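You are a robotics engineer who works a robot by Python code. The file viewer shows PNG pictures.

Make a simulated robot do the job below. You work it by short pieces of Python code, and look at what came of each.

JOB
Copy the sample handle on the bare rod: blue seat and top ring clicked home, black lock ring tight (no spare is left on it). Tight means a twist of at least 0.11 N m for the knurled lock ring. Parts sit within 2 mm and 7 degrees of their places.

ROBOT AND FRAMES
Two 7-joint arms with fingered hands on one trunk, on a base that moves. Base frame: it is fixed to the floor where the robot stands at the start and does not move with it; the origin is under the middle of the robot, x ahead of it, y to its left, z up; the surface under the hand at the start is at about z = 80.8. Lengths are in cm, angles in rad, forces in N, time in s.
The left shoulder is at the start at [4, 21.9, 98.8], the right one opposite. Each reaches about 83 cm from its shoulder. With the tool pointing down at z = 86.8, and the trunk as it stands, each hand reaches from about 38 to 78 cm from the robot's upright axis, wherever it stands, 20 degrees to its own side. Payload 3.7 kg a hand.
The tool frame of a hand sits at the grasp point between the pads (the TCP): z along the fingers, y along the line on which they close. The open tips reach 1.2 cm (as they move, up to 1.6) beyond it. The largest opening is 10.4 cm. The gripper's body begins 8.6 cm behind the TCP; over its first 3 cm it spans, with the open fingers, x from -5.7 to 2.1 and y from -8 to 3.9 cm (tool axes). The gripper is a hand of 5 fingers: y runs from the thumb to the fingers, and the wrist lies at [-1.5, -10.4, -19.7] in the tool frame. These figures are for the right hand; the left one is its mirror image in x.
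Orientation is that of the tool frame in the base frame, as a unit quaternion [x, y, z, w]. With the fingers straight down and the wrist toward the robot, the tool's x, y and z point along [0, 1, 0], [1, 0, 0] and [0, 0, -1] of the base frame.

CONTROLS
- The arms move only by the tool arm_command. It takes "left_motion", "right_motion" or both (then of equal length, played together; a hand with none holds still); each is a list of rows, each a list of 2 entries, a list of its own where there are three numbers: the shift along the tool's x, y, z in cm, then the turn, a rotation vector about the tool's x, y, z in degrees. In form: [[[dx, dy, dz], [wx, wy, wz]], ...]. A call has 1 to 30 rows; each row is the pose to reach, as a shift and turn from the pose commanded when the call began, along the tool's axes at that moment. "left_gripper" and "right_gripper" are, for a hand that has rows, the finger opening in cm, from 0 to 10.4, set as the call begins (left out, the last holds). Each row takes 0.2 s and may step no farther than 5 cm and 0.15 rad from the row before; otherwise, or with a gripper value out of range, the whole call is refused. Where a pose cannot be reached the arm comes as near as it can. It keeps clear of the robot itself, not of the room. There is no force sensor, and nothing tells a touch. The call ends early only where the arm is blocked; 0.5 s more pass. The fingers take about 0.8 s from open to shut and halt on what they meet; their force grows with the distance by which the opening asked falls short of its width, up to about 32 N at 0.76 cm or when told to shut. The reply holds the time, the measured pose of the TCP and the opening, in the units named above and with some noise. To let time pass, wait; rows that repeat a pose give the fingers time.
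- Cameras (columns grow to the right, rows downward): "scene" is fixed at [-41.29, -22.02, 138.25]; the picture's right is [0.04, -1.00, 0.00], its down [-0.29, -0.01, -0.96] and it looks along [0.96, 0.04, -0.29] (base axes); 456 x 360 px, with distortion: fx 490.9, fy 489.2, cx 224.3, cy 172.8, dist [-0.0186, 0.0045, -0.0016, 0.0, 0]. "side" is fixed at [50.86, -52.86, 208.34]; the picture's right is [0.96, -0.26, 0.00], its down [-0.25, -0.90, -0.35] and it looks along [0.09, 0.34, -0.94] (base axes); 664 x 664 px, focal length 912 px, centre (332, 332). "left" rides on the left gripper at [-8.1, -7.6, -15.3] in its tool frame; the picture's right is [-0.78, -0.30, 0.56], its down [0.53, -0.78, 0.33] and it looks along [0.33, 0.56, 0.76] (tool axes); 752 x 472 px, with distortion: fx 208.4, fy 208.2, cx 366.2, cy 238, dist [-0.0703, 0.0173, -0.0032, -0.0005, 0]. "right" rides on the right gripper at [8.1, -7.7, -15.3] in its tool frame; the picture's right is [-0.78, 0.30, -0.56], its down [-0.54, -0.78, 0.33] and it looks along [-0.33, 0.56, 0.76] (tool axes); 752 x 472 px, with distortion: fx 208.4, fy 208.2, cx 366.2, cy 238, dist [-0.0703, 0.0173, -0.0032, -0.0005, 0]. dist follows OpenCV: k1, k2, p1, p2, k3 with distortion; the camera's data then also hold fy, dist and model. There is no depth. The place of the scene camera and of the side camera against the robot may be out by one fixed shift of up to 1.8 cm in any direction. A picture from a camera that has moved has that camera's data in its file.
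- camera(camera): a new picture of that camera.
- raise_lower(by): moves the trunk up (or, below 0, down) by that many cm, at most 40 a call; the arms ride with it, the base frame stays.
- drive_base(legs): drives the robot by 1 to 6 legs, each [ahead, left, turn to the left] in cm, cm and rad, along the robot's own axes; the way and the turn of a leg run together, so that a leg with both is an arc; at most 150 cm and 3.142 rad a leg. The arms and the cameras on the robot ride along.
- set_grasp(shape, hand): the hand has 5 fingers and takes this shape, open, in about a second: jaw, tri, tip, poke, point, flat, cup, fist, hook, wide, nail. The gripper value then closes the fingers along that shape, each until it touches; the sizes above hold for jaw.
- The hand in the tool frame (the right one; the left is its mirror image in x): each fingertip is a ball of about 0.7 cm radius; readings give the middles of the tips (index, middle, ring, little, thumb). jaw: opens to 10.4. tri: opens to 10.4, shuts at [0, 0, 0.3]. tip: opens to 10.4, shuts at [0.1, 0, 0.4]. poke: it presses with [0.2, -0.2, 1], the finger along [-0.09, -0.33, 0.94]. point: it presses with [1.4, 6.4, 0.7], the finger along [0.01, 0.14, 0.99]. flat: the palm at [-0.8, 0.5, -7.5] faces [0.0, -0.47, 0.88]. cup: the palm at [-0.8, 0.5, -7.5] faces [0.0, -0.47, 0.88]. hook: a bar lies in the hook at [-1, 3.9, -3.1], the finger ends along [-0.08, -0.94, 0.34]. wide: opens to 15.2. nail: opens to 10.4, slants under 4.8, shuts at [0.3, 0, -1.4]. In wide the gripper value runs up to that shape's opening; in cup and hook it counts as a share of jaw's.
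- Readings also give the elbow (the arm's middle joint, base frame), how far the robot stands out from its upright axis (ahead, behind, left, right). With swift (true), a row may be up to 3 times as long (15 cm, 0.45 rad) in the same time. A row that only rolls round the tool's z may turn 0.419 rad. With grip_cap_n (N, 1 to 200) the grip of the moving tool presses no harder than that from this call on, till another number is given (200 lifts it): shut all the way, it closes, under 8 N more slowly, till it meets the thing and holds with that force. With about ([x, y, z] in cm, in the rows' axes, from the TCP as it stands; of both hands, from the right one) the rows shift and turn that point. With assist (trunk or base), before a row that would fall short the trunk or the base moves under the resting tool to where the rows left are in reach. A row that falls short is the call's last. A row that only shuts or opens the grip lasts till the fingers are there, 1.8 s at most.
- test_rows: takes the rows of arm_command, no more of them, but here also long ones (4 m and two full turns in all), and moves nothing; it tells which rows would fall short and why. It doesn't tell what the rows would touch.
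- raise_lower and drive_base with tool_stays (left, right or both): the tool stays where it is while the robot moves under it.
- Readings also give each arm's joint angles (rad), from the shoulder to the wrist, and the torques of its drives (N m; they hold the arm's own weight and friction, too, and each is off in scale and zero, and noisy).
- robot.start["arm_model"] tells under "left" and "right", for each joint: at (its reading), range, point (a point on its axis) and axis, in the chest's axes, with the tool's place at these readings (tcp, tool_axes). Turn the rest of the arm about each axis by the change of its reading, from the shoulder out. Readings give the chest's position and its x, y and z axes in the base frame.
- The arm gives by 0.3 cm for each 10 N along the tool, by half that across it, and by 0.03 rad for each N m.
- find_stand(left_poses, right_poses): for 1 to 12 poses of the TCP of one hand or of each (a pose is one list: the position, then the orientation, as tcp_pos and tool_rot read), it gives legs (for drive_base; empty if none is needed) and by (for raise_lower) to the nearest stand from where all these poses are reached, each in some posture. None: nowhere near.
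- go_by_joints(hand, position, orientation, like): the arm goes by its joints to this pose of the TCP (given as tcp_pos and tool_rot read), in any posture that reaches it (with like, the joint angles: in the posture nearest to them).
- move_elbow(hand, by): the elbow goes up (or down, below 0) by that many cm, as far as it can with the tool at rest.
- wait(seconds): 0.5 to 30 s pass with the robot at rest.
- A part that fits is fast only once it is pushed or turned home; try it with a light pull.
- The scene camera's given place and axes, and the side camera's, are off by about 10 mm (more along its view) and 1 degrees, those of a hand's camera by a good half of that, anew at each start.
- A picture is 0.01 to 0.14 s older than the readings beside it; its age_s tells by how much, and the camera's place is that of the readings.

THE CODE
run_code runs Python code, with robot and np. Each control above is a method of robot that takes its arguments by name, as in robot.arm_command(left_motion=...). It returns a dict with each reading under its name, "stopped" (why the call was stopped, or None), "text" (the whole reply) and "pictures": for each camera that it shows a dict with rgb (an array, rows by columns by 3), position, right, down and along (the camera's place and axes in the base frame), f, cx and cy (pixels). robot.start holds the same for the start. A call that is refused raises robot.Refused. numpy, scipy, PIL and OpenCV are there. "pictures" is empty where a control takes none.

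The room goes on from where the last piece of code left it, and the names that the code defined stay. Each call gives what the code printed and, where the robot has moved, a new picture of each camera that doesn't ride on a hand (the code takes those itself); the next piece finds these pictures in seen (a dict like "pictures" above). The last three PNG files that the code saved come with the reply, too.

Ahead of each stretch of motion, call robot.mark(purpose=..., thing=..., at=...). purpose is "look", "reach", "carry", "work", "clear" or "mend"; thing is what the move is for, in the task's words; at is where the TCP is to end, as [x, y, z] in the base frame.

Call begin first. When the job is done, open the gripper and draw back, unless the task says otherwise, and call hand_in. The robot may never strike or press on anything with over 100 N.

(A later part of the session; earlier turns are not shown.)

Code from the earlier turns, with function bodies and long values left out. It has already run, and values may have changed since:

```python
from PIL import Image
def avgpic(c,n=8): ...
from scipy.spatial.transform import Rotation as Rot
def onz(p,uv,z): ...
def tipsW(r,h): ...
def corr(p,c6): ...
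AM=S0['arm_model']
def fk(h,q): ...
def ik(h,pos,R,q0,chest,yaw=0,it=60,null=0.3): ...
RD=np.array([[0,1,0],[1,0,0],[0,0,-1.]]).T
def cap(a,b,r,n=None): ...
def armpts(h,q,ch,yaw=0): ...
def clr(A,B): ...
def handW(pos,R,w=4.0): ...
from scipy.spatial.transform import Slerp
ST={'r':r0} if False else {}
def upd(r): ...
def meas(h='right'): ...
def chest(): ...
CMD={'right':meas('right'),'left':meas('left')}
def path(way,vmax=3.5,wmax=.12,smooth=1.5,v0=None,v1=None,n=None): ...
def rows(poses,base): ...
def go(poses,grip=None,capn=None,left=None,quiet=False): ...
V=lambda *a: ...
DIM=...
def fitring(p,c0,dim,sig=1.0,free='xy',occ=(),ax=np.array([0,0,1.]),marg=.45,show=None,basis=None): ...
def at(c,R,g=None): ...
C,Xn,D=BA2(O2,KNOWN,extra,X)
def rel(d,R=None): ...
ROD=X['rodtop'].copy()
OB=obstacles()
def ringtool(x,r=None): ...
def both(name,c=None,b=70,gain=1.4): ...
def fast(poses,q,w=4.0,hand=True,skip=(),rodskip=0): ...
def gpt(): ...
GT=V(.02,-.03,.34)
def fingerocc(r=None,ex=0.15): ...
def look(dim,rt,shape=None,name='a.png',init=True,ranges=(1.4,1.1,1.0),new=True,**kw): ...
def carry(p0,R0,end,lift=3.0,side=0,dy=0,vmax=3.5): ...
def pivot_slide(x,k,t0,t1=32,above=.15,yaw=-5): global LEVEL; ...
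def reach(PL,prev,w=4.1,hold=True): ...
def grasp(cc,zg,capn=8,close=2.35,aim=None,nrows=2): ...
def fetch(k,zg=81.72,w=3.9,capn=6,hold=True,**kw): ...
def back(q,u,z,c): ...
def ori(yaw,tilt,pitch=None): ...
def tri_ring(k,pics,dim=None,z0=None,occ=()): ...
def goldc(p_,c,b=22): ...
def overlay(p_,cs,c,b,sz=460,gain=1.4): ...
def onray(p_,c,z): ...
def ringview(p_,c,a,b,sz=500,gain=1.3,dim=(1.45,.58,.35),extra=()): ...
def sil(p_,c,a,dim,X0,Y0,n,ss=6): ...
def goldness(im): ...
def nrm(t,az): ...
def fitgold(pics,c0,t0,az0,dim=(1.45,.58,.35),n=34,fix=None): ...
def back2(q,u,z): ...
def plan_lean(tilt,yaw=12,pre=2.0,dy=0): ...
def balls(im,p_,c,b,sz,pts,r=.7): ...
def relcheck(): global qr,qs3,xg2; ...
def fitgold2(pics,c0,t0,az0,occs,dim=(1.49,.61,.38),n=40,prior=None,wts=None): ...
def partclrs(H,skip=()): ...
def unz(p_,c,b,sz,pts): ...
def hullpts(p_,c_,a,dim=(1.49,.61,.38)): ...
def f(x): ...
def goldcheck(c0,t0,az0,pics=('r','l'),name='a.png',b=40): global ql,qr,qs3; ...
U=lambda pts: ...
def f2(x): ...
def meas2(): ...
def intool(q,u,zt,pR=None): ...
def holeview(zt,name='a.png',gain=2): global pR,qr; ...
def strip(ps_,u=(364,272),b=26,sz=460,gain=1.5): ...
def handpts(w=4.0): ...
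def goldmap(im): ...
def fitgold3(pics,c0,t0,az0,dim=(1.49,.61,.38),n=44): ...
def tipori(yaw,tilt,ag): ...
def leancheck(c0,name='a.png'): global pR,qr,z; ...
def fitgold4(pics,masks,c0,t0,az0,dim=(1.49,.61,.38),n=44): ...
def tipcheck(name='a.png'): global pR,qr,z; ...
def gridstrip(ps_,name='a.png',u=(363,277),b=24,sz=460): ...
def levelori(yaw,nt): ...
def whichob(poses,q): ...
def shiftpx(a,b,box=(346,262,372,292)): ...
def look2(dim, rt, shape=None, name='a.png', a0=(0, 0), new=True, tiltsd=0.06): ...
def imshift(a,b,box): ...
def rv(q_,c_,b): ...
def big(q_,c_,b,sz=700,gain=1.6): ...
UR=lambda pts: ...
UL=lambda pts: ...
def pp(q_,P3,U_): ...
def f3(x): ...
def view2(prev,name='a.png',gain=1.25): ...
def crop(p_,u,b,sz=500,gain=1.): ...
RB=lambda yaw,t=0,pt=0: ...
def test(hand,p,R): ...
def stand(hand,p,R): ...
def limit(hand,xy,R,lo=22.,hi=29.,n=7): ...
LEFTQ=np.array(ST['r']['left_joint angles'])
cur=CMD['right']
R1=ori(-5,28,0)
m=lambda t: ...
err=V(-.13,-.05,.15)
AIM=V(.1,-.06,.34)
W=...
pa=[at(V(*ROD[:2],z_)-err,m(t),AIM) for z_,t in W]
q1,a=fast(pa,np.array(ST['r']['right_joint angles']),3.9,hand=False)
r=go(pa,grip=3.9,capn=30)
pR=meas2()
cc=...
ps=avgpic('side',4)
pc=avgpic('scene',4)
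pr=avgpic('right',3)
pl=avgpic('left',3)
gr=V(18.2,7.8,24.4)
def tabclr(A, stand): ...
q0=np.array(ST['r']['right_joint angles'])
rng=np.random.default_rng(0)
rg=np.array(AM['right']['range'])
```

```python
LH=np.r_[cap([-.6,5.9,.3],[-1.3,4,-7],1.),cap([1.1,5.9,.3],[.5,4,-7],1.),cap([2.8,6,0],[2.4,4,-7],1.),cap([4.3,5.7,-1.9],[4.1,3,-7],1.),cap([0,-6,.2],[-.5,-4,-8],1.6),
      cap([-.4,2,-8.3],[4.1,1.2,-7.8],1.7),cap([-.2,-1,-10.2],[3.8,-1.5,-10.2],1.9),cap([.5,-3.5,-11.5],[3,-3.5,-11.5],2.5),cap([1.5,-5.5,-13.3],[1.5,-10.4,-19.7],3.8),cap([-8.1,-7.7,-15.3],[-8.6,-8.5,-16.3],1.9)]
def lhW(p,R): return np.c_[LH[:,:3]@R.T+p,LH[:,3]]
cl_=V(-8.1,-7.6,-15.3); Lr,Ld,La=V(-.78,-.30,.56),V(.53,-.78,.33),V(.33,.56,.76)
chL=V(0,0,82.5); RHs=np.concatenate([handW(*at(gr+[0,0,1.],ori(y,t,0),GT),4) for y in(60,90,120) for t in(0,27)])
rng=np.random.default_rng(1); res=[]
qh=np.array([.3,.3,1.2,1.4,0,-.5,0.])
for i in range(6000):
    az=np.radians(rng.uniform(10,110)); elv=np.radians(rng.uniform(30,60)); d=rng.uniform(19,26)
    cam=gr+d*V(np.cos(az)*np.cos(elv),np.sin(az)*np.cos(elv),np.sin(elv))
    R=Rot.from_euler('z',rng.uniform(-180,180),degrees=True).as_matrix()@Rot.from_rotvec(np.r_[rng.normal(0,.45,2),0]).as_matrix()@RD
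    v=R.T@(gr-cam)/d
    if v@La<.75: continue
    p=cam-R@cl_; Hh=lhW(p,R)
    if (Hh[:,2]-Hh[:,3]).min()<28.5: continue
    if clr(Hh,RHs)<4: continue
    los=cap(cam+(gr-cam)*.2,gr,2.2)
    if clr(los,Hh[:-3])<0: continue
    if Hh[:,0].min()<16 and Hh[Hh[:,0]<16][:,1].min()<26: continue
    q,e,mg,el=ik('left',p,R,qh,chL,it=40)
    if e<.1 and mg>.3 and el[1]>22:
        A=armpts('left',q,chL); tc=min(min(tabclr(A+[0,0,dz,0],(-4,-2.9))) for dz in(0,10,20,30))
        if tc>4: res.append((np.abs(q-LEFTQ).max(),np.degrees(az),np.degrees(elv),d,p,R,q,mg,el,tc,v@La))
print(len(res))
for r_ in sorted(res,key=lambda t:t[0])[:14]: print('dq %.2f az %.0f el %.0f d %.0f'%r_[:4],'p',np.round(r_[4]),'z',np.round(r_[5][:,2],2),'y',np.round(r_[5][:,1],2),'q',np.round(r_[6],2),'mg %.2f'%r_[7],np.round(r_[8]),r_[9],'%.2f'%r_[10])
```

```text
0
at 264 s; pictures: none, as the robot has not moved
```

```python
from collections import Counter
cnt=Counter(); res=[]; rng=np.random.default_rng(2)
for i in range(20000):
    az=np.radians(rng.uniform(0,110)); elv=np.radians(rng.uniform(30,65)); d=rng.uniform(20,32)
    cam=gr+d*V(np.cos(az)*np.cos(elv),np.sin(az)*np.cos(elv),np.sin(elv))
    R=Rot.from_euler('z',rng.uniform(-180,180),degrees=True).as_matrix()@Rot.from_rotvec(np.r_[rng.normal(0,.5,2),0]).as_matrix()@RD
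    v=R.T@(gr-cam)/d
    if v@La<.7: cnt['view']+=1; continue
    p=cam-R@cl_; Hh=lhW(p,R)
    if (Hh[:,2]-Hh[:,3]).min()<28: cnt['low']+=1; continue
    if Hh[:,0].min()<16 and Hh[Hh[:,0]<16][:,1].min()<24: cnt['body']+=1; continue
    if clr(Hh[::2],RHs[::3])<3: cnt['right']+=1; continue
    los=cap(cam+(gr-cam)*.2,gr,1.5)
    if clr(los,Hh[:-3])<0: cnt['los']+=1; continue
    q,e,mg,el=ik('left',p,R,qh,chL,it=40)
    if e<.1 and mg>.2 and el[1]>22:
        A=armpts('left',q,chL); tc=min(min(tabclr(A+[0,0,dz,0],(-4,-2.9))) for dz in(0,10,20,30))
        if tc>3: res.append((np.abs(q-LEFTQ).max(),np.degrees(az),np.degrees(elv),d,p,R,q,mg,el,tc,v@La))
        else: cnt['table']+=1
    else: cnt['ik']+=1
    if cnt['ik']+len(res)+cnt['table']>500: break
print(len(res),cnt)
for r_ in sorted(res,key=lambda t:t[3])[:16]: print('dq %.2f az %.0f el %.0f d %.0f'%r_[:4],'p',np.round(r_[4]),'z',np.round(r_[5][:,2],2),'y',np.round(r_[5][:,1],2),'q',np.round(r_[6],2),'mg %.2f'%r_[7],np.round(r_[8]),r_[9],'%.2f'%r_[10])
```

```text
20 Counter({'view': 13242, 'low': 4519, 'body': 1113, 'right': 1006, 'table': 73, 'ik': 27})
dq 1.33 az 78 el 60 d 26 p [33. 20. 32.] z [ 0.14  0.28 -0.95] y [ 0.28 -0.93 -0.24] q [-0.04  0.66 -0.54  1.92  0.65 -1.08 -0.78] mg 0.60 [ 5. 40. 57.] 4.2 0.74
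dq 1.39 az 83 el 64 d 26 p [29. 23. 32.] z [-0.13  0.17 -0.98] y [ 0.71 -0.67 -0.21] q [-0.32  0.49 -0.18  1.99  0.55 -1.15 -0.46] mg 0.52 [-3. 37. 55.] 4.4 0.74
dq 1.70 az 107 el 49 d 28 p [26. 22. 31.] z [ 0.33 -0.69 -0.64] y [0.94 0.21 0.25] q [-0.62  0.01  0.39  1.66  1.75 -0.84 -1.  ] mg 0.41 [-13.  23.  56.] 9.1 0.70
dq 1.29 az 88 el 64 d 28 p [25. 27. 33.] z [-0.25  0.47 -0.84] y [ 0.57 -0.64 -0.53] q [-0.21  0.63 -0.35  2.06  0.42 -1.47 -0.37] mg 0.45 [ 0. 40. 57.] 5.4 0.71
dq 1.62 az 107 el 48 d 28 p [25. 26. 31.] z [ 0.08  0.13 -0.99] y [ 0.56 -0.83 -0.06] q [-0.55  0.73 -0.15  1.99  0.84 -0.74 -0.79] mg 0.52 [-7. 43. 61.] 3.4 0.79
dq 1.47 az 107 el 51 d 28 p [25. 28. 32.] z [ 0.11  0.5  -0.86] y [ 0.33 -0.83 -0.44] q [-0.4   0.74 -0.34  2.11  0.39 -1.13 -0.72] mg 0.40 [-4. 43. 60.] 6.9 0.74
dq 1.59 az 103 el 54 d 29 p [25. 27. 32.] z [-0.03  0.22 -0.97] y [ 0.62 -0.76 -0.19] q [-0.51  0.61 -0.07  2.06  0.66 -1.01 -0.66] mg 0.45 [-7. 40. 59.] 3.7 0.76
dq 1.72 az 108 el 52 d 29 p [26. 22. 34.] z [ 0.19 -0.48 -0.86] y [ 0.89 -0.29  0.36] q [-0.64  0.19  0.31  1.85  1.52 -0.87 -1.12] mg 0.51 [-13.  28.  57.] 4.2 0.74
dq 1.70 az 104 el 54 d 29 p [28. 24. 36.] z [ 0.22 -0.03 -0.98] y [ 0.67 -0.72  0.17] q [-0.62  0.65 -0.02  2.08  0.96 -0.62 -0.81] mg 0.43 [-9. 41. 61.] 3.8 0.71
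dq 1.76 az 109 el 53 d 29 p [26. 23. 35.] z [ 0.19 -0.17 -0.97] y [ 0.72 -0.64  0.26] q [-0.69  0.59  0.04  2.03  1.24 -0.59 -0.98] mg 0.46 [-11.  40.  61.] 4.0 0.76
dq 0.92 az 16 el 65 d 29 p [32. 16. 33.] z [-0.51  0.15 -0.85] y [ 0.69 -0.52 -0.5 ] q [ 0.15  0.43 -0.51  1.74  0.62 -1.55 -0.  ] mg 0.46 [10. 34. 54.] 4.0 0.80
dq 1.64 az 93 el 59 d 30 p [28. 21. 35.] z [ 0.06 -0.44 -0.9 ] y [ 0.94 -0.28  0.2 ] q [-0.56  0.26  0.21  1.94  1.18 -0.87 -0.66] mg 0.57 [-11.  30.  56.] 3.3 0.73
dq 1.21 az 24 el 62 d 30 p [31. 19. 33.] z [-0.44 -0.17 -0.88] y [ 0.89 -0.03 -0.45] q [-0.14  0.3  -0.18  1.91  0.38 -1.49  0.33] mg 0.52 [ 2. 31. 52.] 4.1 0.76
dq 1.54 az 41 el 61 d 30 p [22. 22. 34.] z [-0.24 -0.38 -0.89] y [ 0.47  0.76 -0.45] q [-0.46  0.11 -0.06  2.2  -0.1  -1.66  1.11] mg 0.32 [-8. 25. 53.] 11.2 0.79
dq 1.54 az 56 el 65 d 30 p [23. 21. 33.] z [-0.39 -0.43 -0.81] y [ 0.84  0.21 -0.51] q [-0.47  0.32  0.03  2.1   0.49 -1.4   0.55] mg 0.41 [-8. 32. 55.] 5.7 0.86
dq 1.77 az 106 el 50 d 31 p [20. 29. 31.] z [-0.04 -0.35 -0.94] y [ 1.   -0.08 -0.01] q [-0.7   0.1   0.47  1.94  1.06 -0.98 -0.64] mg 0.45 [-15.  26.  57.] 4.2 0.74
at 264 s; pictures: none, as the robot has not moved
```

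```python
robot.mark(purpose='mend',thing='brown ring',at=[52.0,-0.4,113.0])
r=go([CMD['right']]*2,grip=2.35,capn=5,quiet=True); t=np.array(r['right_fingertips']); print('gap',np.linalg.norm(t[0]-t[4]),t[0],t[4])
if np.linalg.norm(t[0]-t[4])>4.3:
    r=upd(robot.wait(seconds=.5)); t=np.array(r['right_fingertips']); print('gap',np.linalg.norm(t[0]-t[4]),t[0],t[4])
assert 3.5<np.linalg.norm(t[0]-t[4])<4.3
pa=path([CMD['right'],rel([0,0,18.6])],vmax=3.0,v0=.4,v1=.6)
q,b=fast(pa,np.array(ST['r']['right_joint angles']),3,hand=False); print(b); assert b['er']<.2 and b['arm']>2
r=go(pa); both('c.png',b=60)
```

```text
gap 4.147047142244707 [-0.08  1.99  0.43] [ 0.02 -2.15  0.21]
{'arm': 7.3, 'rod': 99.0, 'hand': 99.0, 'part': 99.0, 'mg': 0.23, 'q6': 1.25, 'er': 0.0, 'ez': 125.1}
t 267.1 stop None tcp [ 56.88  -0.27 111.4 ] err [-0.16   0.112  0.077] rot [-0.07 -0.06  0.22] w 2.47 elbow [45.93, -39.41, 124.92] chest z 112.89
   q [2.007, 0.534, -1.445, 2.143, -1.805, 1.356, -1.183] tq [11.2, -1.31, 5.49, -1.76, -0.87, -0.41, 0.02] tips [-0.08, 1.99, 0.43] [-0.03, -2.11, 0.33]
at 267 s; pictures: scene, side, c.png
```

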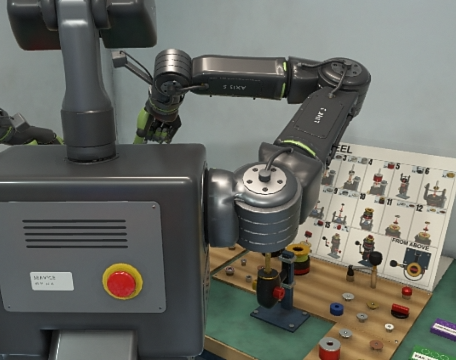

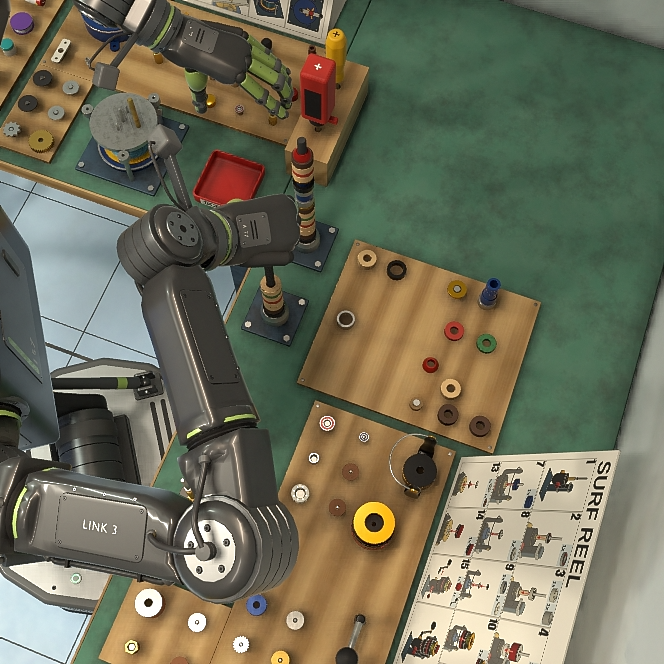

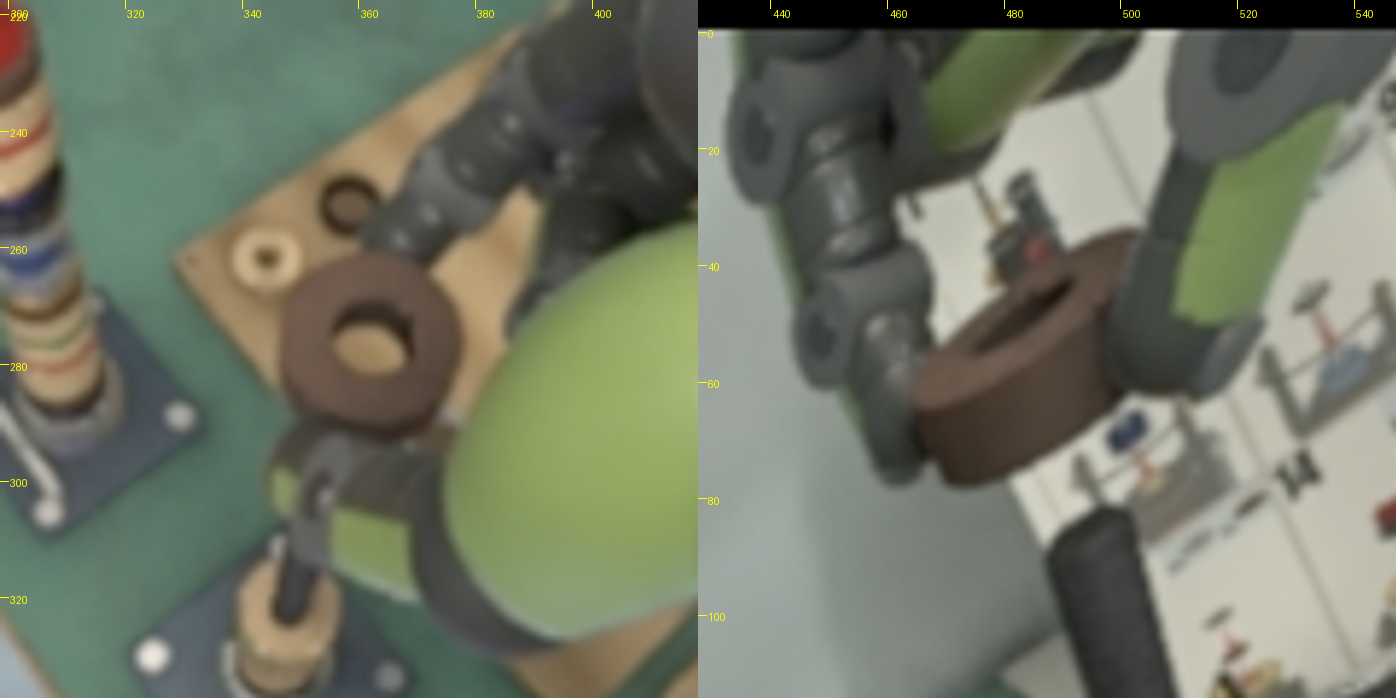

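```python
LEVEL=91.9
xb=look(DIM['brown'],V(.2,0,-.2),dict(lead=.15),name='a.png'); RTB=ringtool(xb); RHOVER=(CMD['right'][0].copy(),CMD['right'][1].copy()); QHOVER=np.array(ST['r']['right_joint angles'])
robot.mark(purpose='mend',thing='gold ring',at=[32,-0.3,111.4])
r=upd(robot.drive_base(legs=[[-24,0,0]])); print(r['text'])
CMD['right']=meas('right'); CMD['left']=meas('left')
```

```text
ring off [ 0.105 -0.133] (init [-0.03 -0.01  0.01] sc 3.50 s 0.06) gap 1.59 tilt [0.1 0.8] in tool [ 0.123  0.101 -0.306] cam [ 0.02 -0.05 -0.03] [ 0.04 -0.22 -0.03  0.01] [-0.01  0.03 -0.05]
clock: 269.3
left_tcp_pos: [33.86, 19.03, 106.06]
left_tool_rot: [0.845, 0.518, 0.07, 0.112]
left_gripper_width: 10.33
left_shape: jaw
left_fingertips: [[-0.61, 5.83, 0.3], [1.09, 5.88, 0.37], [2.79, 6.04, 0.06], [4.26, 5.71, -1.98], [0.0, -5.92, 0.23]]
left_joint angles: [1.07, 1.276, -0.606, 2.337, 1.337, -1.23, 0.548]
left_joint torques: [8.64, 3.75, 4.88, -1.19, -0.63, 0.82, -0.05]
left_elbow: [6.09, 48.74, 109.41]
right_tcp_pos: [32.54, -0.32, 111.59]
right_tool_rot: [0.714, 0.658, 0.179, -0.162]
right_gripper_width: 2.58
right_shape: tip
right_fingertips: [[-0.01, 1.88, 0.39], [-0.85, -0.37, -5.42], [-2.53, -0.5, -6.1], [-3.69, -0.74, -6.68], [-0.03, -2.11, 0.33]]
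right_joint angles: [2.007, 0.532, -1.443, 2.145, -1.805, 1.358, -1.182]
right_joint torques: [10.92, -0.5, 5.23, -2.18, -0.92, -0.44, -0.05]
right_elbow: [22.03, -39.38, 124.98]
trunk travel left (down, up): [-36.6, 10.5]
robot x, y, heading: [-7.83, -3.11, -0.001]
stands out: [49.1, 36.6, 59.5, 42.5]
chest position: [-7.74, -2.84, 112.87]
chest axes: [[1.0, -0.0001, -0.0003], [0.0001, 1.0, -0.0011], [0.0003, 0.0011, 1.0]]
at 269 s; pictures: scene, side, a.png
```

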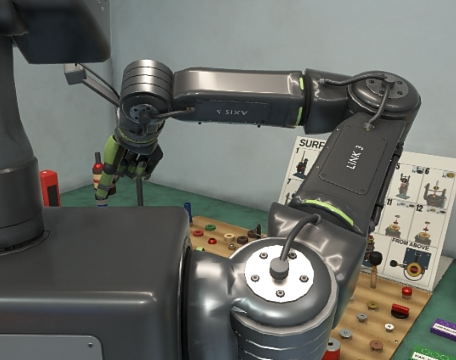

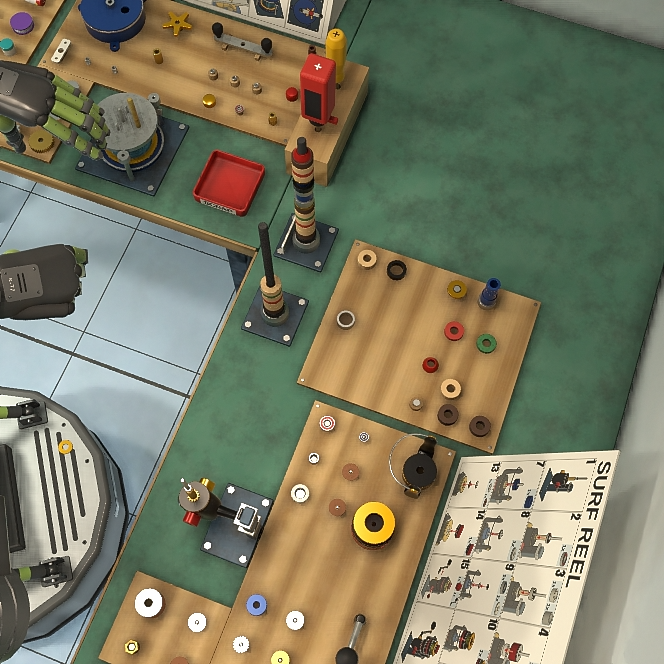

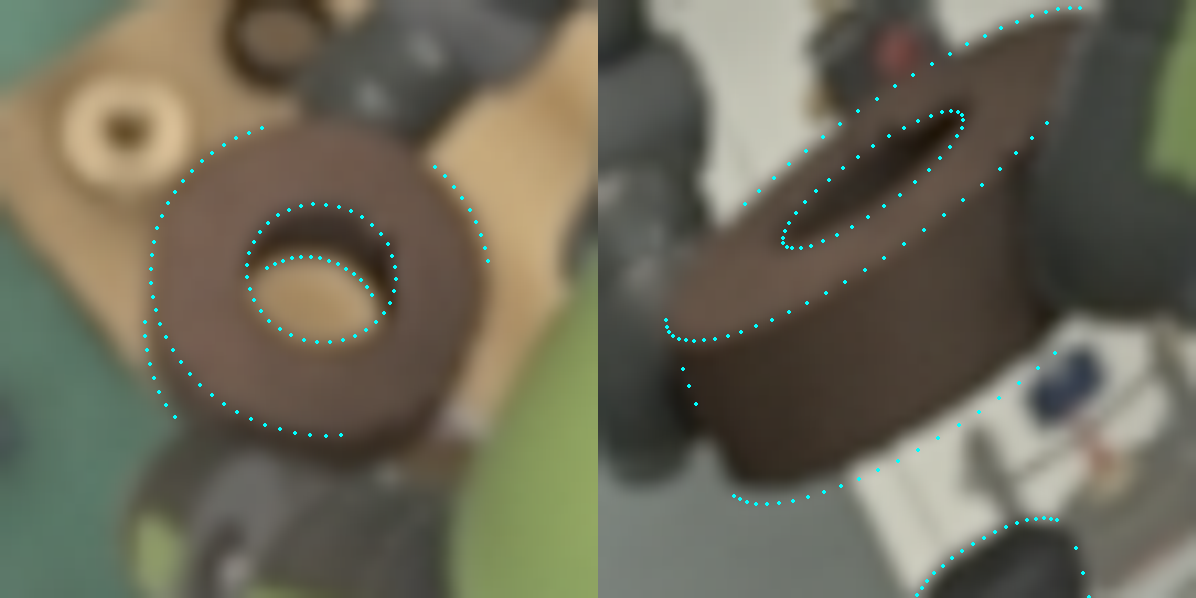

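```python
BX=V(-7.8,-2.95,0)
def tabclr2(A,top=95):
    out=[]
    for n in ([-.817,.576],[-.583,-.812]):
        d=(A[:,:2]-[56.6,11])@np.array(n); dz=np.maximum(np.maximum(A[:,2]-top,74-A[:,2]),0)
        out.append(round(float((np.hypot(np.maximum(d,0),dz)-A[:,3]).min()),1))
    return out
def jline(h,q0,q1,ch,n=25):
    out=[]
    for s in np.linspace(0,1,n):
        q=q0+(q1-q0)*s; p,R,_,_=fk(h,q); A=np.r_[armpts(h,q,ch),(lhW if h=='left' else handW)(p+ch,R)]; out.append((p+ch,A))
    return out
ch=chest()
Rl=np.array([np.cross([.71,-.67,-.21],[-.13,.17,-.98]),[.71,-.67,-.21],[-.13,.17,-.98]]).T; u_,_,vt=np.linalg.svd(Rl); Rl=u_@vt
pl_=BX+[28,24,63.5]
ql1,e,mg,el=ik('left',pl_,Rl,[-0.32,0.49,-0.18,1.99,0.55,-1.15,-0.46],ch); print(np.round(ql1,2),e,mg,el)
JL=jline('left',np.array(ST['r']['left_joint angles']),ql1,ch)
qr0=np.array(ST['r']['right_joint angles']); AR0=np.r_[armpts('right',qr0,ch),handW(*meas())]
for p,A in JL[::3]: print(np.round(p),tabclr2(A),tabclr2(A,86),round(clr(A,AR0),1))
Rr1=ori(80,28,0); pr1=BX+[20,3,63]
qr1,e,mg,el=ik('right',pr1,Rr1,[0.14,0.3,-1.2,1.6,0.9,-0.8,-0.4],ch); print(np.round(qr1,2),e,mg,el)
for p,A in jline('right',qr0,qr1,ch)[::2]: print(np.round(p),tabclr2(A),tabclr2(A,86),round(clr(A,JL[-1][1]),1))
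for dz in(0,-10,-20,-30): print(dz,tabclr2(JL[-1][1]+[0,0,dz,0]),tabclr2(A+[0,0,dz,0]))
```

```text
[-0.27  0.79 -0.38  2.05  0.62 -1.01 -0.19] 4.6593403086362175e-14 0.4640549365983877 [-8.097 41.081 90.393]
[ 34.  19. 106.] [20.6, 7.5] [26.7, 16.5] 15.1
[ 35.  19. 102.] [17.1, 4.8] [22.3, 13.8] 15.3
[36. 19. 97.] [14.8, 1.9] [18.4, 9.6] 15.8
[36. 19. 91.] [14.7, -1.1] [15.7, 5.8] 16.6
[35. 19. 86.] [15.4, -3.3] [15.4, 2.0] 19.0
[33. 19. 80.] [17.1, -2.7] [17.1, 2.2] 22.5
[30. 20. 74.] [19.8, -0.1] [19.8, 2.9] 25.6
[26. 20. 69.] [23.8, 2.9] [23.8, 4.3] 28.9
[20. 21. 64.] [29.2, 5.9] [29.2, 5.9] 30.2
[ 0.33  0.45 -1.16  1.7   1.2  -0.99 -0.42] 1.3322676295501878e-14 0.8143606227380404 [  6.36  -36.964  85.465]
[ 32.  -0. 112.] [19.1, 26.6] [27.0, 32.8] 30.1
[ 27.   4. 109.] [19.2, 23.9] [26.1, 29.4] 26.0
[ 23.   7. 109.] [15.8, 23.4] [24.8, 28.8] 21.2
[ 21.  10. 112.] [11.9, 23.5] [20.9, 29.5] 19.7
[ 23.  12. 114.] [7.9, 23.0] [16.9, 29.5] 21.2
[ 29.  12. 115.] [4.0, 21.5] [13.0, 28.2] 23.4
[ 35.  11. 112.] [0.2, 18.2] [9.2, 25.2] 24.9
[ 41.   9. 106.] [-3.4, 12.9] [5.6, 19.8] 23.9
[43.  7. 95.] [-4.3, 8.3] [2.5, 12.3] 22.4
[41.  5. 84.] [-2.1, 10.9] [0.8, 10.9] 20.6
[35.  3. 73.] [0.5, 16.2] [1.2, 16.2] 13.5
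[24.  1. 66.] [3.3, 22.9] [3.4, 22.9] 10.0
[12.  0. 63.] [6.4, 29.4] [6.4, 29.4] 13.7
0 [29.2, 5.9] [6.4, 29.4]
-10 [32.2, 5.9] [6.4, 32.5]
-20 [36.9, 6.8] [8.9, 36.6]
-30 [40.0, 12.0] [15.3, 40.9]
at 269 s; pictures: none, as the robot has not moved
```

```python
def simarm(h,poses,q,ch,null=0,step=3,other=None):
    worst=[99,99]; 
    for i,(p,R) in enumerate(poses):
        q,e,mg,el=ik(h,p,R,q,ch,it=6 if not null else 14,null=null)
        A=np.r_[armpts(h,q,ch),(lhW if h=='left' else handW)(p,R)]
        if i%step==0 or i==len(poses)-1: print(i,np.round(p),'q',np.round(q,2),'e %.1f'%e,'el',np.round(el),tabclr2(A),tabclr2(A,86))
    return q
sl=lambda Ra,Rb,t:Slerp([0,1],Rot.from_matrix([Ra,Rb]))(t).as_matrix()
p0,R0_=CMD['left']
WL=[(p0,R0_),(V(22,16,92),sl(R0_,Rl,.3)),(V(18,18,76),sl(R0_,Rl,.7)),(pl_,Rl)]
PLft=path(WL,vmax=4,smooth=3); print(len(PLft))
simarm('left',PLft,np.array(ST['r']['left_joint angles']),ch)
p0,R0_=CMD['right']
for Re in (ori(80,28,0),ori(10,35,0)):
    WR=[(p0,R0_),(V(24,-6,92),sl(R0_,Re,.4)),(V(16,-5,68),Re)]
    PR=path(WR,vmax=4,smooth=3); print(len(PR))
    qm=simarm('right',PR,qr0,ch)
for p,A in jline('right',qm,qr1,ch)[::2]: print(np.round(p),tabclr2(A),tabclr2(A,86),round(clr(A,JL[-1][1]),1))
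```

```text
16
0 [ 33.  19. 105.] q [ 1.05  1.28 -0.61  2.36  1.33 -1.22  0.56] e 0.0 el [  6.  49. 109.] [20.2, 7.4] [26.2, 16.4]
3 [28. 18. 99.] q [ 0.88  1.43 -0.67  2.48  1.2  -1.08  0.66] e 5.3 el [  2.  50. 110.] [20.9, 8.4] [24.4, 15.2]
6 [22. 16. 90.] q [ 0.61  1.58 -0.88  2.48  0.78 -0.89  0.81] e 18.9 el [ -2.  51. 113.] [24.7, 9.4] [25.0, 12.2]
9 [19. 18. 79.] q [ 0.39  1.4  -1.1   2.48  0.45 -0.87  0.73] e 6.4 el [ -0.  50. 107.] [27.6, 4.9] [27.6, 11.2]
12 [19. 20. 68.] q [ 0.35  1.23 -1.21  2.24  0.45 -0.77  0.52] e 0.0 el [  1.  48. 102.] [28.5, -0.1] [28.5, 7.1]
15 [20. 21. 64.] q [ 0.37  1.14 -1.27  2.05  0.52 -0.71  0.4 ] e 0.0 el [ 2. 47. 99.] [29.2, -2.1] [29.2, 4.2]
16
0 [ 32.  -1. 111.] q [ 1.98  0.55 -1.45  2.17 -1.83  1.33 -1.21] e 0.0 el [ 22. -40. 124.] [18.1, 26.1] [25.9, 32.1]
3 [ 29.  -3. 103.] q [ 1.79  0.74 -1.54  2.37 -1.99  1.12 -1.38] e 0.0 el [ 20. -45. 118.] [12.5, 25.8] [19.8, 29.5]
6 [24. -6. 92.] q [ 1.54  0.93 -1.73  2.44 -2.17  0.79 -1.76] e 0.0 el [ 17. -49. 112.] [8.4, 28.7] [12.7, 29.7]
9 [21. -6. 82.] q [ 1.43  0.86 -1.98  2.25 -2.07  0.45 -2.3 ] e 0.0 el [ 18. -48. 109.] [4.5, 30.1] [10.4, 30.1]
12 [18. -5. 73.] q [ 1.3   0.67 -2.11  1.97 -1.48  0.33 -2.97] e 8.1 el [ 21. -43. 105.] [-0.6, 31.1] [4.7, 31.1]
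15 [16. -5. 68.] q [ 0.93  0.65 -1.74  1.79 -1.48  0.65 -2.97] e 19.2 el [ 17. -42.  97.] [-4.6, 30.7] [2.3, 30.7]
15
0 [ 32.  -1. 111.] q [ 1.99  0.55 -1.46  2.17 -1.83  1.34 -1.17] e 0.0 el [ 22. -40. 125.] [18.1, 26.1] [25.9, 32.1]
3 [ 29.  -3. 103.] q [ 1.84  0.66 -1.57  2.43 -2.08  1.29 -1.04] e 0.0 el [ 21. -43. 120.] [12.9, 26.2] [19.8, 29.9]
6 [24. -6. 92.] q [ 1.55  0.8  -1.81  2.48 -2.6   1.24 -0.95] e 10.1 el [ 20. -46. 112.] [10.0, 29.9] [13.4, 30.4]
9 [20. -6. 81.] q [ 1.09  0.83 -1.94  2.48 -2.83  1.16 -0.99] e 15.5 el [ 16. -47. 102.] [-0.2, 31.9] [8.8, 31.9]
12 [17. -5. 71.] q [ 0.56  0.86 -1.69  2.34 -2.83  0.93 -1.21] e 26.2 el [  8. -48.  94.] [-0.7, 33.6] [3.2, 33.6]
14 [16. -5. 68.] q [ 0.19  0.83 -1.33  2.23 -2.83  0.78 -1.48] e 23.1 el [  1. -47.  91.] [5.1, 34.1] [6.0, 34.1]
[ 9. -4. 69.] [5.1, 37.2] [6.0, 37.2] 21.0
[ 7.  0. 72.] [5.2, 35.4] [5.9, 35.4] 16.8
[ 8.  3. 76.] [5.3, 32.4] [5.8, 32.4] 12.3
[12.  5. 80.] [5.4, 29.2] [5.7, 29.2] 9.3
[17.  5. 82.] [5.5, 26.0] [5.7, 26.0] 9.7
[22.  4. 82.] [5.6, 23.4] [5.7, 23.4] 12.2
[27.  3. 79.] [5.7, 21.8] [5.8, 21.8] 12.8
[30.  0. 75.] [5.8, 21.5] [5.8, 21.5] 13.2
[31. -1. 70.] [5.9, 23.0] [5.9, 23.0] 13.8
[28. -2. 65.] [6.0, 25.1] [6.0, 25.1] 14.0
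[24. -2. 61.] [6.1, 27.0] [6.1, 27.0] 13.8
[18. -1. 61.] [6.3, 28.3] [6.3, 28.3] 13.8
[12.  0. 63.] [6.4, 29.4] [6.4, 29.4] 13.7
at 269 s; pictures: none, as the robot has not moved
```

```python
from scipy.optimize import minimize
def tabc(A,top=94):
    out=[]
    for n in ([-.817,.576],[-.583,-.812]):
        d=(A[:,:2]-[56.6,11])@np.array(n); dz=np.maximum(np.maximum(A[:,2]-top,74-A[:,2]),0)
        out.append(float((np.hypot(np.maximum(d,0),dz)-A[:,3]).min()))
    return min(out)
def bodyc(A,ch):  # chest box and column, rough
    P_=A[:,:3]-ch; dx=np.maximum(np.abs(P_[:,0]-1)-12,0); dy=np.maximum(np.abs(P_[:,1])-15,0); dz=np.maximum(P_[:,2]-30,0)
    return float((np.sqrt(dx**2+dy**2+dz**2)-A[:,3]).min())
def legscore(h,q0,q1,ch,other=None,n=9):
    J=jline(h,q0,q1,ch,n); c=min(tabc(A) for p,A in J[1:]); c=min(c,min(tabc(J[-1][1]-[0,0,dz,0]) for dz in(10,20)))
    b=min(bodyc(A[len(A)//4:],ch) for p,A in J[1:]); o=99 if other is None else min(clr(A[::2],other[::2]) for p,A in J[1:])
    a_,b_=J[0][0],J[-1][0]; dev=max(np.linalg.norm(np.cross(p-a_,b_-a_))/np.linalg.norm(b_-a_) for p,A in J); sink=min(a_[2],b_[2])-min(p[2] for p,A in J)
    return c,b,o,dev,sink
def searchleg(h,q0,qg,ch,other,N=500,seed=0):
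    rg=np.array(AM[h]['range']); rng=np.random.default_rng(seed)
    def cost(q):
        c,b,o,dev,sink=legscore(h,q0,q,ch,other)
        return np.linalg.norm(q-qg)+.5*max(0,6-c)+.5*max(0,4-b)+.5*max(0,7-o)+.5*max(0,dev-17)+max(0,sink-3)
    best=(cost(qg),qg); sd=.3
    for i in range(N):
        q=np.clip(best[1]+rng.normal(0,sd,7)*(rng.random(7)<.6),rg[:,0]+.12,rg[:,1]-.12); c=cost(q)
        if c<best[0]: best=(c,q)
        sd=max(.06,sd*.995)
    q=best[1]; p,R,pts,_=fk(h,q); print(h,np.round(q,2),np.round(legscore(h,q0,q,ch,other,21),1),'tcp',np.round(p+ch),'z',np.round(R[:,2],2),'y',np.round(R[:,1],2),'el',np.round(pts[3]+ch)); return q
qlA=searchleg('left',np.array(ST['r']['left_joint angles']),ql1,ch,AR0,400)
AL1=jline('left',qlA,qlA,ch,2)[-1][1]
qrA=searchleg('right',qr0,qr1,ch,AL1,500)
```

```text
left [-0.81  1.23 -0.52  2.39  0.6  -1.04 -0.16] [ 1.7  4.8 15.6 12.4  0.1] tcp [-9. 25. 67.] z [-0.46  0.4  -0.79] y [ 0.19 -0.83 -0.53] el [-11.  49. 104.]
right [ 0.5   0.2  -1.28  1.63  1.13 -0.76 -0.21] [-3.   5.1 17.4 17.   0. ] tcp [16. 15. 71.] z [-0.36  0.32 -0.88] y [0.26 0.94 0.24] el [ 12. -29.  86.]
at 269 s; pictures: none, as the robot has not moved
```

```python
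qs=corr(seen['side'] if 'side' in seen else avgpic('side',1),C['side'])
for u,z in (((133,150),81),((125,120),88),((113,20),84),((230,183),81),((10,165),80),((256,251),80),((75,664),80)): print(u,np.round(onz(qs,u,z)[0],1))
gc=onz(qs,(131,145),81)[0]
THINGS=np.r_[np.concatenate([OB[k] for k in('spindle','post','rod','sample','driver')]),cap([gc[0],gc[1],81],[gc[0],gc[1],90],7)]
def tabc(A,top=86):
    out=[clr(A,THINGS[::2])]
    for n in ([-.817,.576],[-.583,-.812]):
        d=(A[:,:2]-[56.6,11])@np.array(n); dz=np.maximum(np.maximum(A[:,2]-top,74-A[:,2]),0)
        out.append(float((np.hypot(np.maximum(d,0),dz)-A[:,3]).min()))
    return min(out)
ql0=np.array(ST['r']['left_joint angles'])
print(np.round(legscore('left',ql0,ql1,ch,AR0,21),1),np.round(legscore('right',qr0,qr1,ch,JL[-1][1],21),1))
qlA=searchleg('left',ql0,ql1,ch,AR0,300)
AL1=jline('left',qlA,qlA,ch,2)[-1][1]
qrA=searchleg('right',qr0,qr1,ch,AL1,400)
```

```text
(133, 150) [41.5 32.9 81. ]
(125, 120) [41.8 33.8 88. ]
(113, 20) [43.  56.5 84. ]
(230, 183) [55.3 23.1 81. ]
(10, 165) [21.8 35.8 80. ]
(256, 251) [56.6 10.9 80. ]
(75, 664) [ 19.8 -41.8  80. ]
[ 1.5  5.7 15.2  7.3  0. ] [ 0.8  3.6 10.2 20.   0. ]
left [-0.72  1.01 -0.14  2.32  0.91 -1.02 -0.06] [ 5.5  4.3 15.2  7.9  0. ] tcp [ 5. 21. 68.] z [-0.44  0.02 -0.9 ] y [ 0.66 -0.67 -0.34] el [-14.  46.  99.]
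right [ 0.11  0.4  -0.78  1.83  0.94 -0.81 -0.44] [ 0.8  4.4 17.4 16.8  0. ] tcp [23.  2. 68.] z [-0.09  0.36 -0.93] y [0.45 0.84 0.29] el [  1. -36.  83.]
at 269 s; pictures: none, as the robot has not moved
```

```python
def simarm(h,poses,q,ch,null=0,step=3,other=None):
    out=[]
    for i,(p,R) in enumerate(poses):
        q,e,mg,el=ik(h,p,R,q,ch,it=6 if not null else 14,null=null)
        A=np.r_[armpts(h,q,ch),(lhW if h=='left' else handW)(p,R)]; out.append(A)
        if step and(i%step==0 or i==len(poses)-1): print(i,np.round(p),'q',np.round(q,2),'e %.1f'%e,'el',np.round(el),'clear %.1f'%tabc(A))
    return q,out
p0,R0_=CMD['left']
WL=[(p0,R0_),(V(32,14,90),sl(R0_,Rl,.3)),(V(27,16,75),sl(R0_,Rl,.65)),(pl_,Rl)]
PLft=path(WL,vmax=4,smooth=3); print(len(PLft))
qlm,AL=simarm('left',PLft,ql0,ch)
p0,R0_=CMD['right']
for Re,pe in ((ori(30,28,0),V(25,-5,84)),(ori(20,35,0),V(25,-5,76))):
    WR=[(p0,R0_),(V(30,-5,98),sl(R0_,Re,.5)),(pe,Re)]
    PR=path(WR,vmax=4,smooth=3,n=len(PLft)); print(len(PR))
    qm,AR_=simarm('right',PR,qr0,ch)
    print('between',[round(clr(a,b),1) for a,b in zip(AL[::3],AR_[::3])])
    print(np.round(legscore('right',qm,qr1,ch,AL[-1],21),1),np.round(legscore('right',qm,qrA,ch,AL[-1],21),1))
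```

```text
15
0 [ 34.  19. 105.] q [ 1.05  1.26 -0.62  2.34  1.31 -1.22  0.56] e 0.0 el [  6.  49. 109.] clear 14.2
3 [33. 16. 97.] q [ 0.89  1.2  -0.76  2.41  1.07 -1.16  0.61] e 0.0 el [  7.  48. 106.] clear 11.9
6 [30. 15. 85.] q [ 0.68  1.14 -0.94  2.37  0.79 -1.07  0.59] e 0.0 el [  6.  47. 102.] clear 7.1
9 [26. 17. 74.] q [ 0.48  1.13 -1.08  2.25  0.61 -0.9   0.5 ] e 0.0 el [  4.  47. 100.] clear 7.2
12 [22. 20. 66.] q [ 0.36  1.14 -1.19  2.1   0.54 -0.76  0.4 ] e 0.0 el [ 2. 47. 99.] clear 4.9
14 [20. 21. 64.] q [ 0.33  1.14 -1.22  2.05  0.53 -0.72  0.37] e 0.0 el [ 2. 47. 99.] clear 4.2
15
0 [ 32.  -1. 111.] q [ 1.99  0.55 -1.45  2.15 -1.82  1.34 -1.2 ] e 0.0 el [ 22. -40. 125.] clear 20.4
3 [ 32.  -2. 106.] q [ 1.88  0.65 -1.5   2.26 -1.92  1.23 -1.27] e 0.0 el [ 21. -42. 121.] clear 19.2
6 [30. -4. 99.] q [ 1.7   0.8  -1.61  2.36 -2.09  1.03 -1.44] e 0.0 el [ 19. -46. 116.] clear 15.1
9 [27. -5. 91.] q [ 1.52  0.86 -1.73  2.37 -2.3   0.84 -1.58] e 0.0 el [ 18. -48. 111.] clear 10.3
12 [26. -5. 85.] q [ 1.39  0.87 -1.82  2.32 -2.43  0.71 -1.69] e 0.0 el [ 18. -48. 109.] clear 8.4
14 [25. -5. 84.] q [ 1.36  0.86 -1.84  2.31 -2.46  0.67 -1.71] e 0.0 el [ 18. -48. 108.] clear 8.2
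between [np.float64(14.9), np.float64(13.6), np.float64(14.5), np.float64(17.3), np.float64(21.7)]
[ 0.9  3.6 12.8 15.6  0.8] [ 1.   4.4 10.5 17.1  0. ]
15
0 [ 32.  -1. 111.] q [ 1.98  0.55 -1.45  2.16 -1.83  1.34 -1.19] e 0.0 el [ 22. -40. 124.] clear 20.4
3 [ 31.  -3. 105.] q [ 1.84  0.69 -1.52  2.31 -1.99  1.2  -1.23] e 0.0 el [ 21. -43. 120.] clear 17.8
6 [29. -5. 95.] q [ 1.59  0.85 -1.66  2.4  -2.29  0.97 -1.32] e 0.0 el [ 18. -47. 113.] clear 12.4
9 [27. -5. 86.] q [ 1.32  0.88 -1.79  2.35 -2.65  0.79 -1.34] e 0.0 el [ 17. -48. 107.] clear 7.3
12 [25. -5. 78.] q [ 1.07  0.87 -1.8   2.21 -2.83  0.62 -1.39] e 1.3 el [ 15. -48. 102.] clear 7.5
14 [25. -5. 76.] q [ 0.94  0.87 -1.71  2.17 -2.83  0.58 -1.49] e 1.1 el [ 14. -48. 100.] clear 6.7
between [np.float64(15.0), np.float64(14.1), np.float64(14.1), np.float64(15.5), np.float64(18.8)]
[ 1.2  3.5 13.7 13.4  1.7] [ 1.4  4.4 10.5 18.2  0.1]
at 269 s; pictures: none, as the robot has not moved
```

```python
p0,R0_=CMD['right']; Re,pe=ori(25,32,0),V(23,-3,80)
WR=[(p0,R0_),(V(30,-4,98),sl(R0_,Re,.5)),(pe,Re)]
PR=path(WR,vmax=4,smooth=3,n=len(PLft))
qm,AR_=simarm('right',PR,qr0,ch)
print('between',[round(float(clr(a,b)),1) for a,b in zip(AL[::2],AR_[::2])])
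for p,A in jline('right',qm,qr1,ch,11):
    d=(A[:,:2]-[56.6,11])@np.array([-.817,.576]); dz=np.maximum(np.maximum(A[:,2]-83,74-A[:,2]),0); c=np.hypot(np.maximum(d,0),dz)-A[:,3]; i=c.argmin(); print(np.round(p),round(c[i],1),np.round(A[i],1))
print(robot.test_rows(left_motion=rows(PLft,CMD['left']),right_motion=rows(PR,CMD['right']))['text'])
```

```text
0 [ 32.  -1. 111.] q [ 1.98  0.55 -1.45  2.16 -1.82  1.34 -1.2 ] e 0.0 el [ 22. -40. 125.] clear 20.4
3 [ 31.  -2. 105.] q [ 1.86  0.66 -1.52  2.28 -1.96  1.21 -1.25] e 0.0 el [ 21. -43. 121.] clear 18.7
6 [29. -4. 97.] q [ 1.64  0.79 -1.64  2.38 -2.21  1.   -1.36] e 0.0 el [ 20. -46. 115.] clear 14.1
9 [26. -3. 88.] q [ 1.41  0.82 -1.77  2.39 -2.53  0.86 -1.39] e 0.0 el [ 19. -47. 109.] clear 10.2
12 [24. -3. 82.] q [ 1.23  0.81 -1.85  2.32 -2.75  0.73 -1.43] e 0.0 el [ 18. -46. 105.] clear 10.0
14 [23. -3. 80.] q [ 1.18  0.81 -1.86  2.29 -2.79  0.7  -1.44] e 0.0 el [ 17. -46. 104.] clear 10.3
between [14.9, 14.1, 12.9, 13.2, 14.1, 15.7, 18.0, 19.0]
[23. -3. 80.] 10.6 [27.3 -9.4 84.4  1.7]
[18.  1. 81.] 11.6 [ 17.3 -45.5 101.6   7. ]
[17.  5. 85.] 9.6 [ 17.  -44.6  99.5   7. ]
[19.  7. 89.] 7.6 [ 16.4 -43.7  97.5   7. ]
[25.  8. 91.] 5.8 [ 15.6 -42.8  95.5   7. ]
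[31.  6. 89.] 4.2 [ 14.6 -41.8  93.5   7. ]
[36.  4. 83.] 3.3 [ 13.3 -40.9  91.7   7. ]
[36.  1. 74.] 3.0 [ 11.9 -39.9  89.9   7. ]
[31. -1. 67.] 3.5 [ 10.2 -38.9  88.3   7. ]
[22. -1. 62.] 4.8 [  8.4 -38.   86.8   7. ]
[12.  0. 63.] 6.6 [  6.4 -37.   85.5   7. ]
every row is in reach
left fingertips at the last pose, as now bent (base frame): [[24.0, 16.9, 61.8], [25.3, 18.1, 61.7], [26.6, 19.2, 62.2], [27.6, 20.1, 64.1], [16.1, 25.2, 64.4]]
right fingertips at the last pose, as now bent (base frame): [[24.6, -2.0, 79.6], [24.2, -6.5, 84.0], [24.8, -8.1, 83.8], [25.2, -9.4, 83.6], [21.0, -3.8, 79.7]]
at 269 s; pictures: scene, side
```

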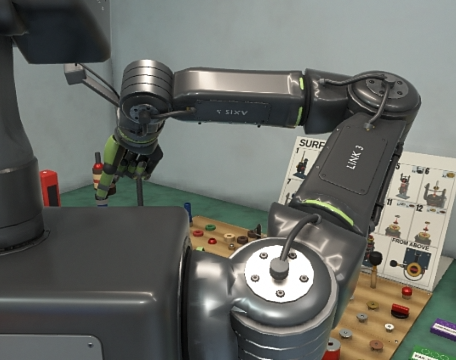

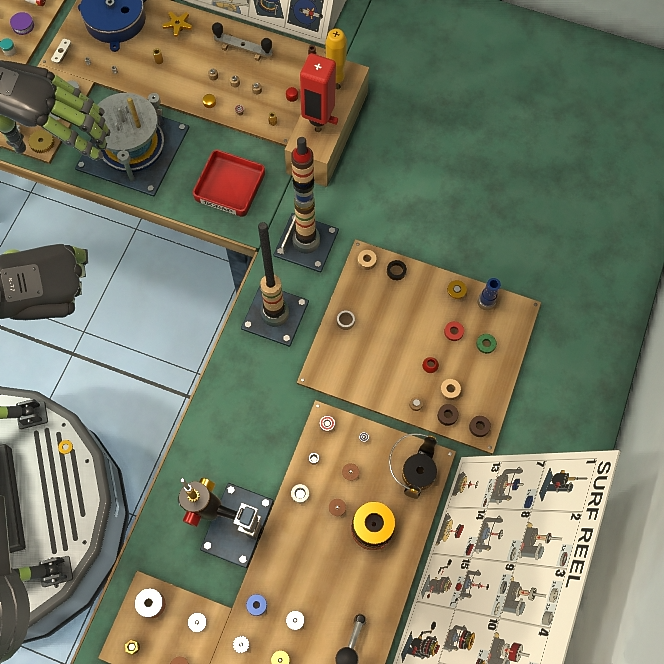

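```python
robot.mark(purpose='mend',thing='gold ring',at=[11,4,28])
r=go(PR,left=PLft); print('left',r['left_tcp_pos'],r['left_joint angles'],r['left_elbow'])
ch=chest(); qm=np.array(r['right_joint angles']); qlm=np.array(r['left_joint angles'])
AL1=jline('left',qlm,qlm,ch,2)[-1][1]; print('left on lowering',[round(tabc(AL1-[0,0,dz,0],83),1) for dz in(0,5,10,15,20,25,30)])
pr=avgpic('right',3); pl=avgpic('left',3)
Image.fromarray(np.concatenate([np.asarray(pr['rgb']),np.asarray(pl['rgb'])],0).astype(np.uint8)).resize((1128,1416),Image.LANCZOS).save('c.png')
```

```text
t 273.5 stop None tcp [22.95 -3.15 79.93] err [-0.05 -0.15 -0.07] rot [-0.13 -0.04 -0.36] w 2.61 elbow [17.12, -46.69, 102.67] chest z 112.85
   q [1.127, 0.813, -1.81, 2.302, -2.791, 0.731, -1.473] tq [10.43, 0.42, 4.95, 3.62, -0.34, -0.67, -0.07] tips [-0.01, 1.88, 0.39] [-0.03, -2.11, 0.33]
left [20.36, 21.28, 63.3] [0.328, 1.145, -1.216, 2.047, 0.524, -0.709, 0.374] [1.64, 46.75, 99.08]
left on lowering [5.6, 3.0, -0.3, -4.1, -4.3, -4.3, -1.4]
at 273 s; pictures: scene, side, c.png
```

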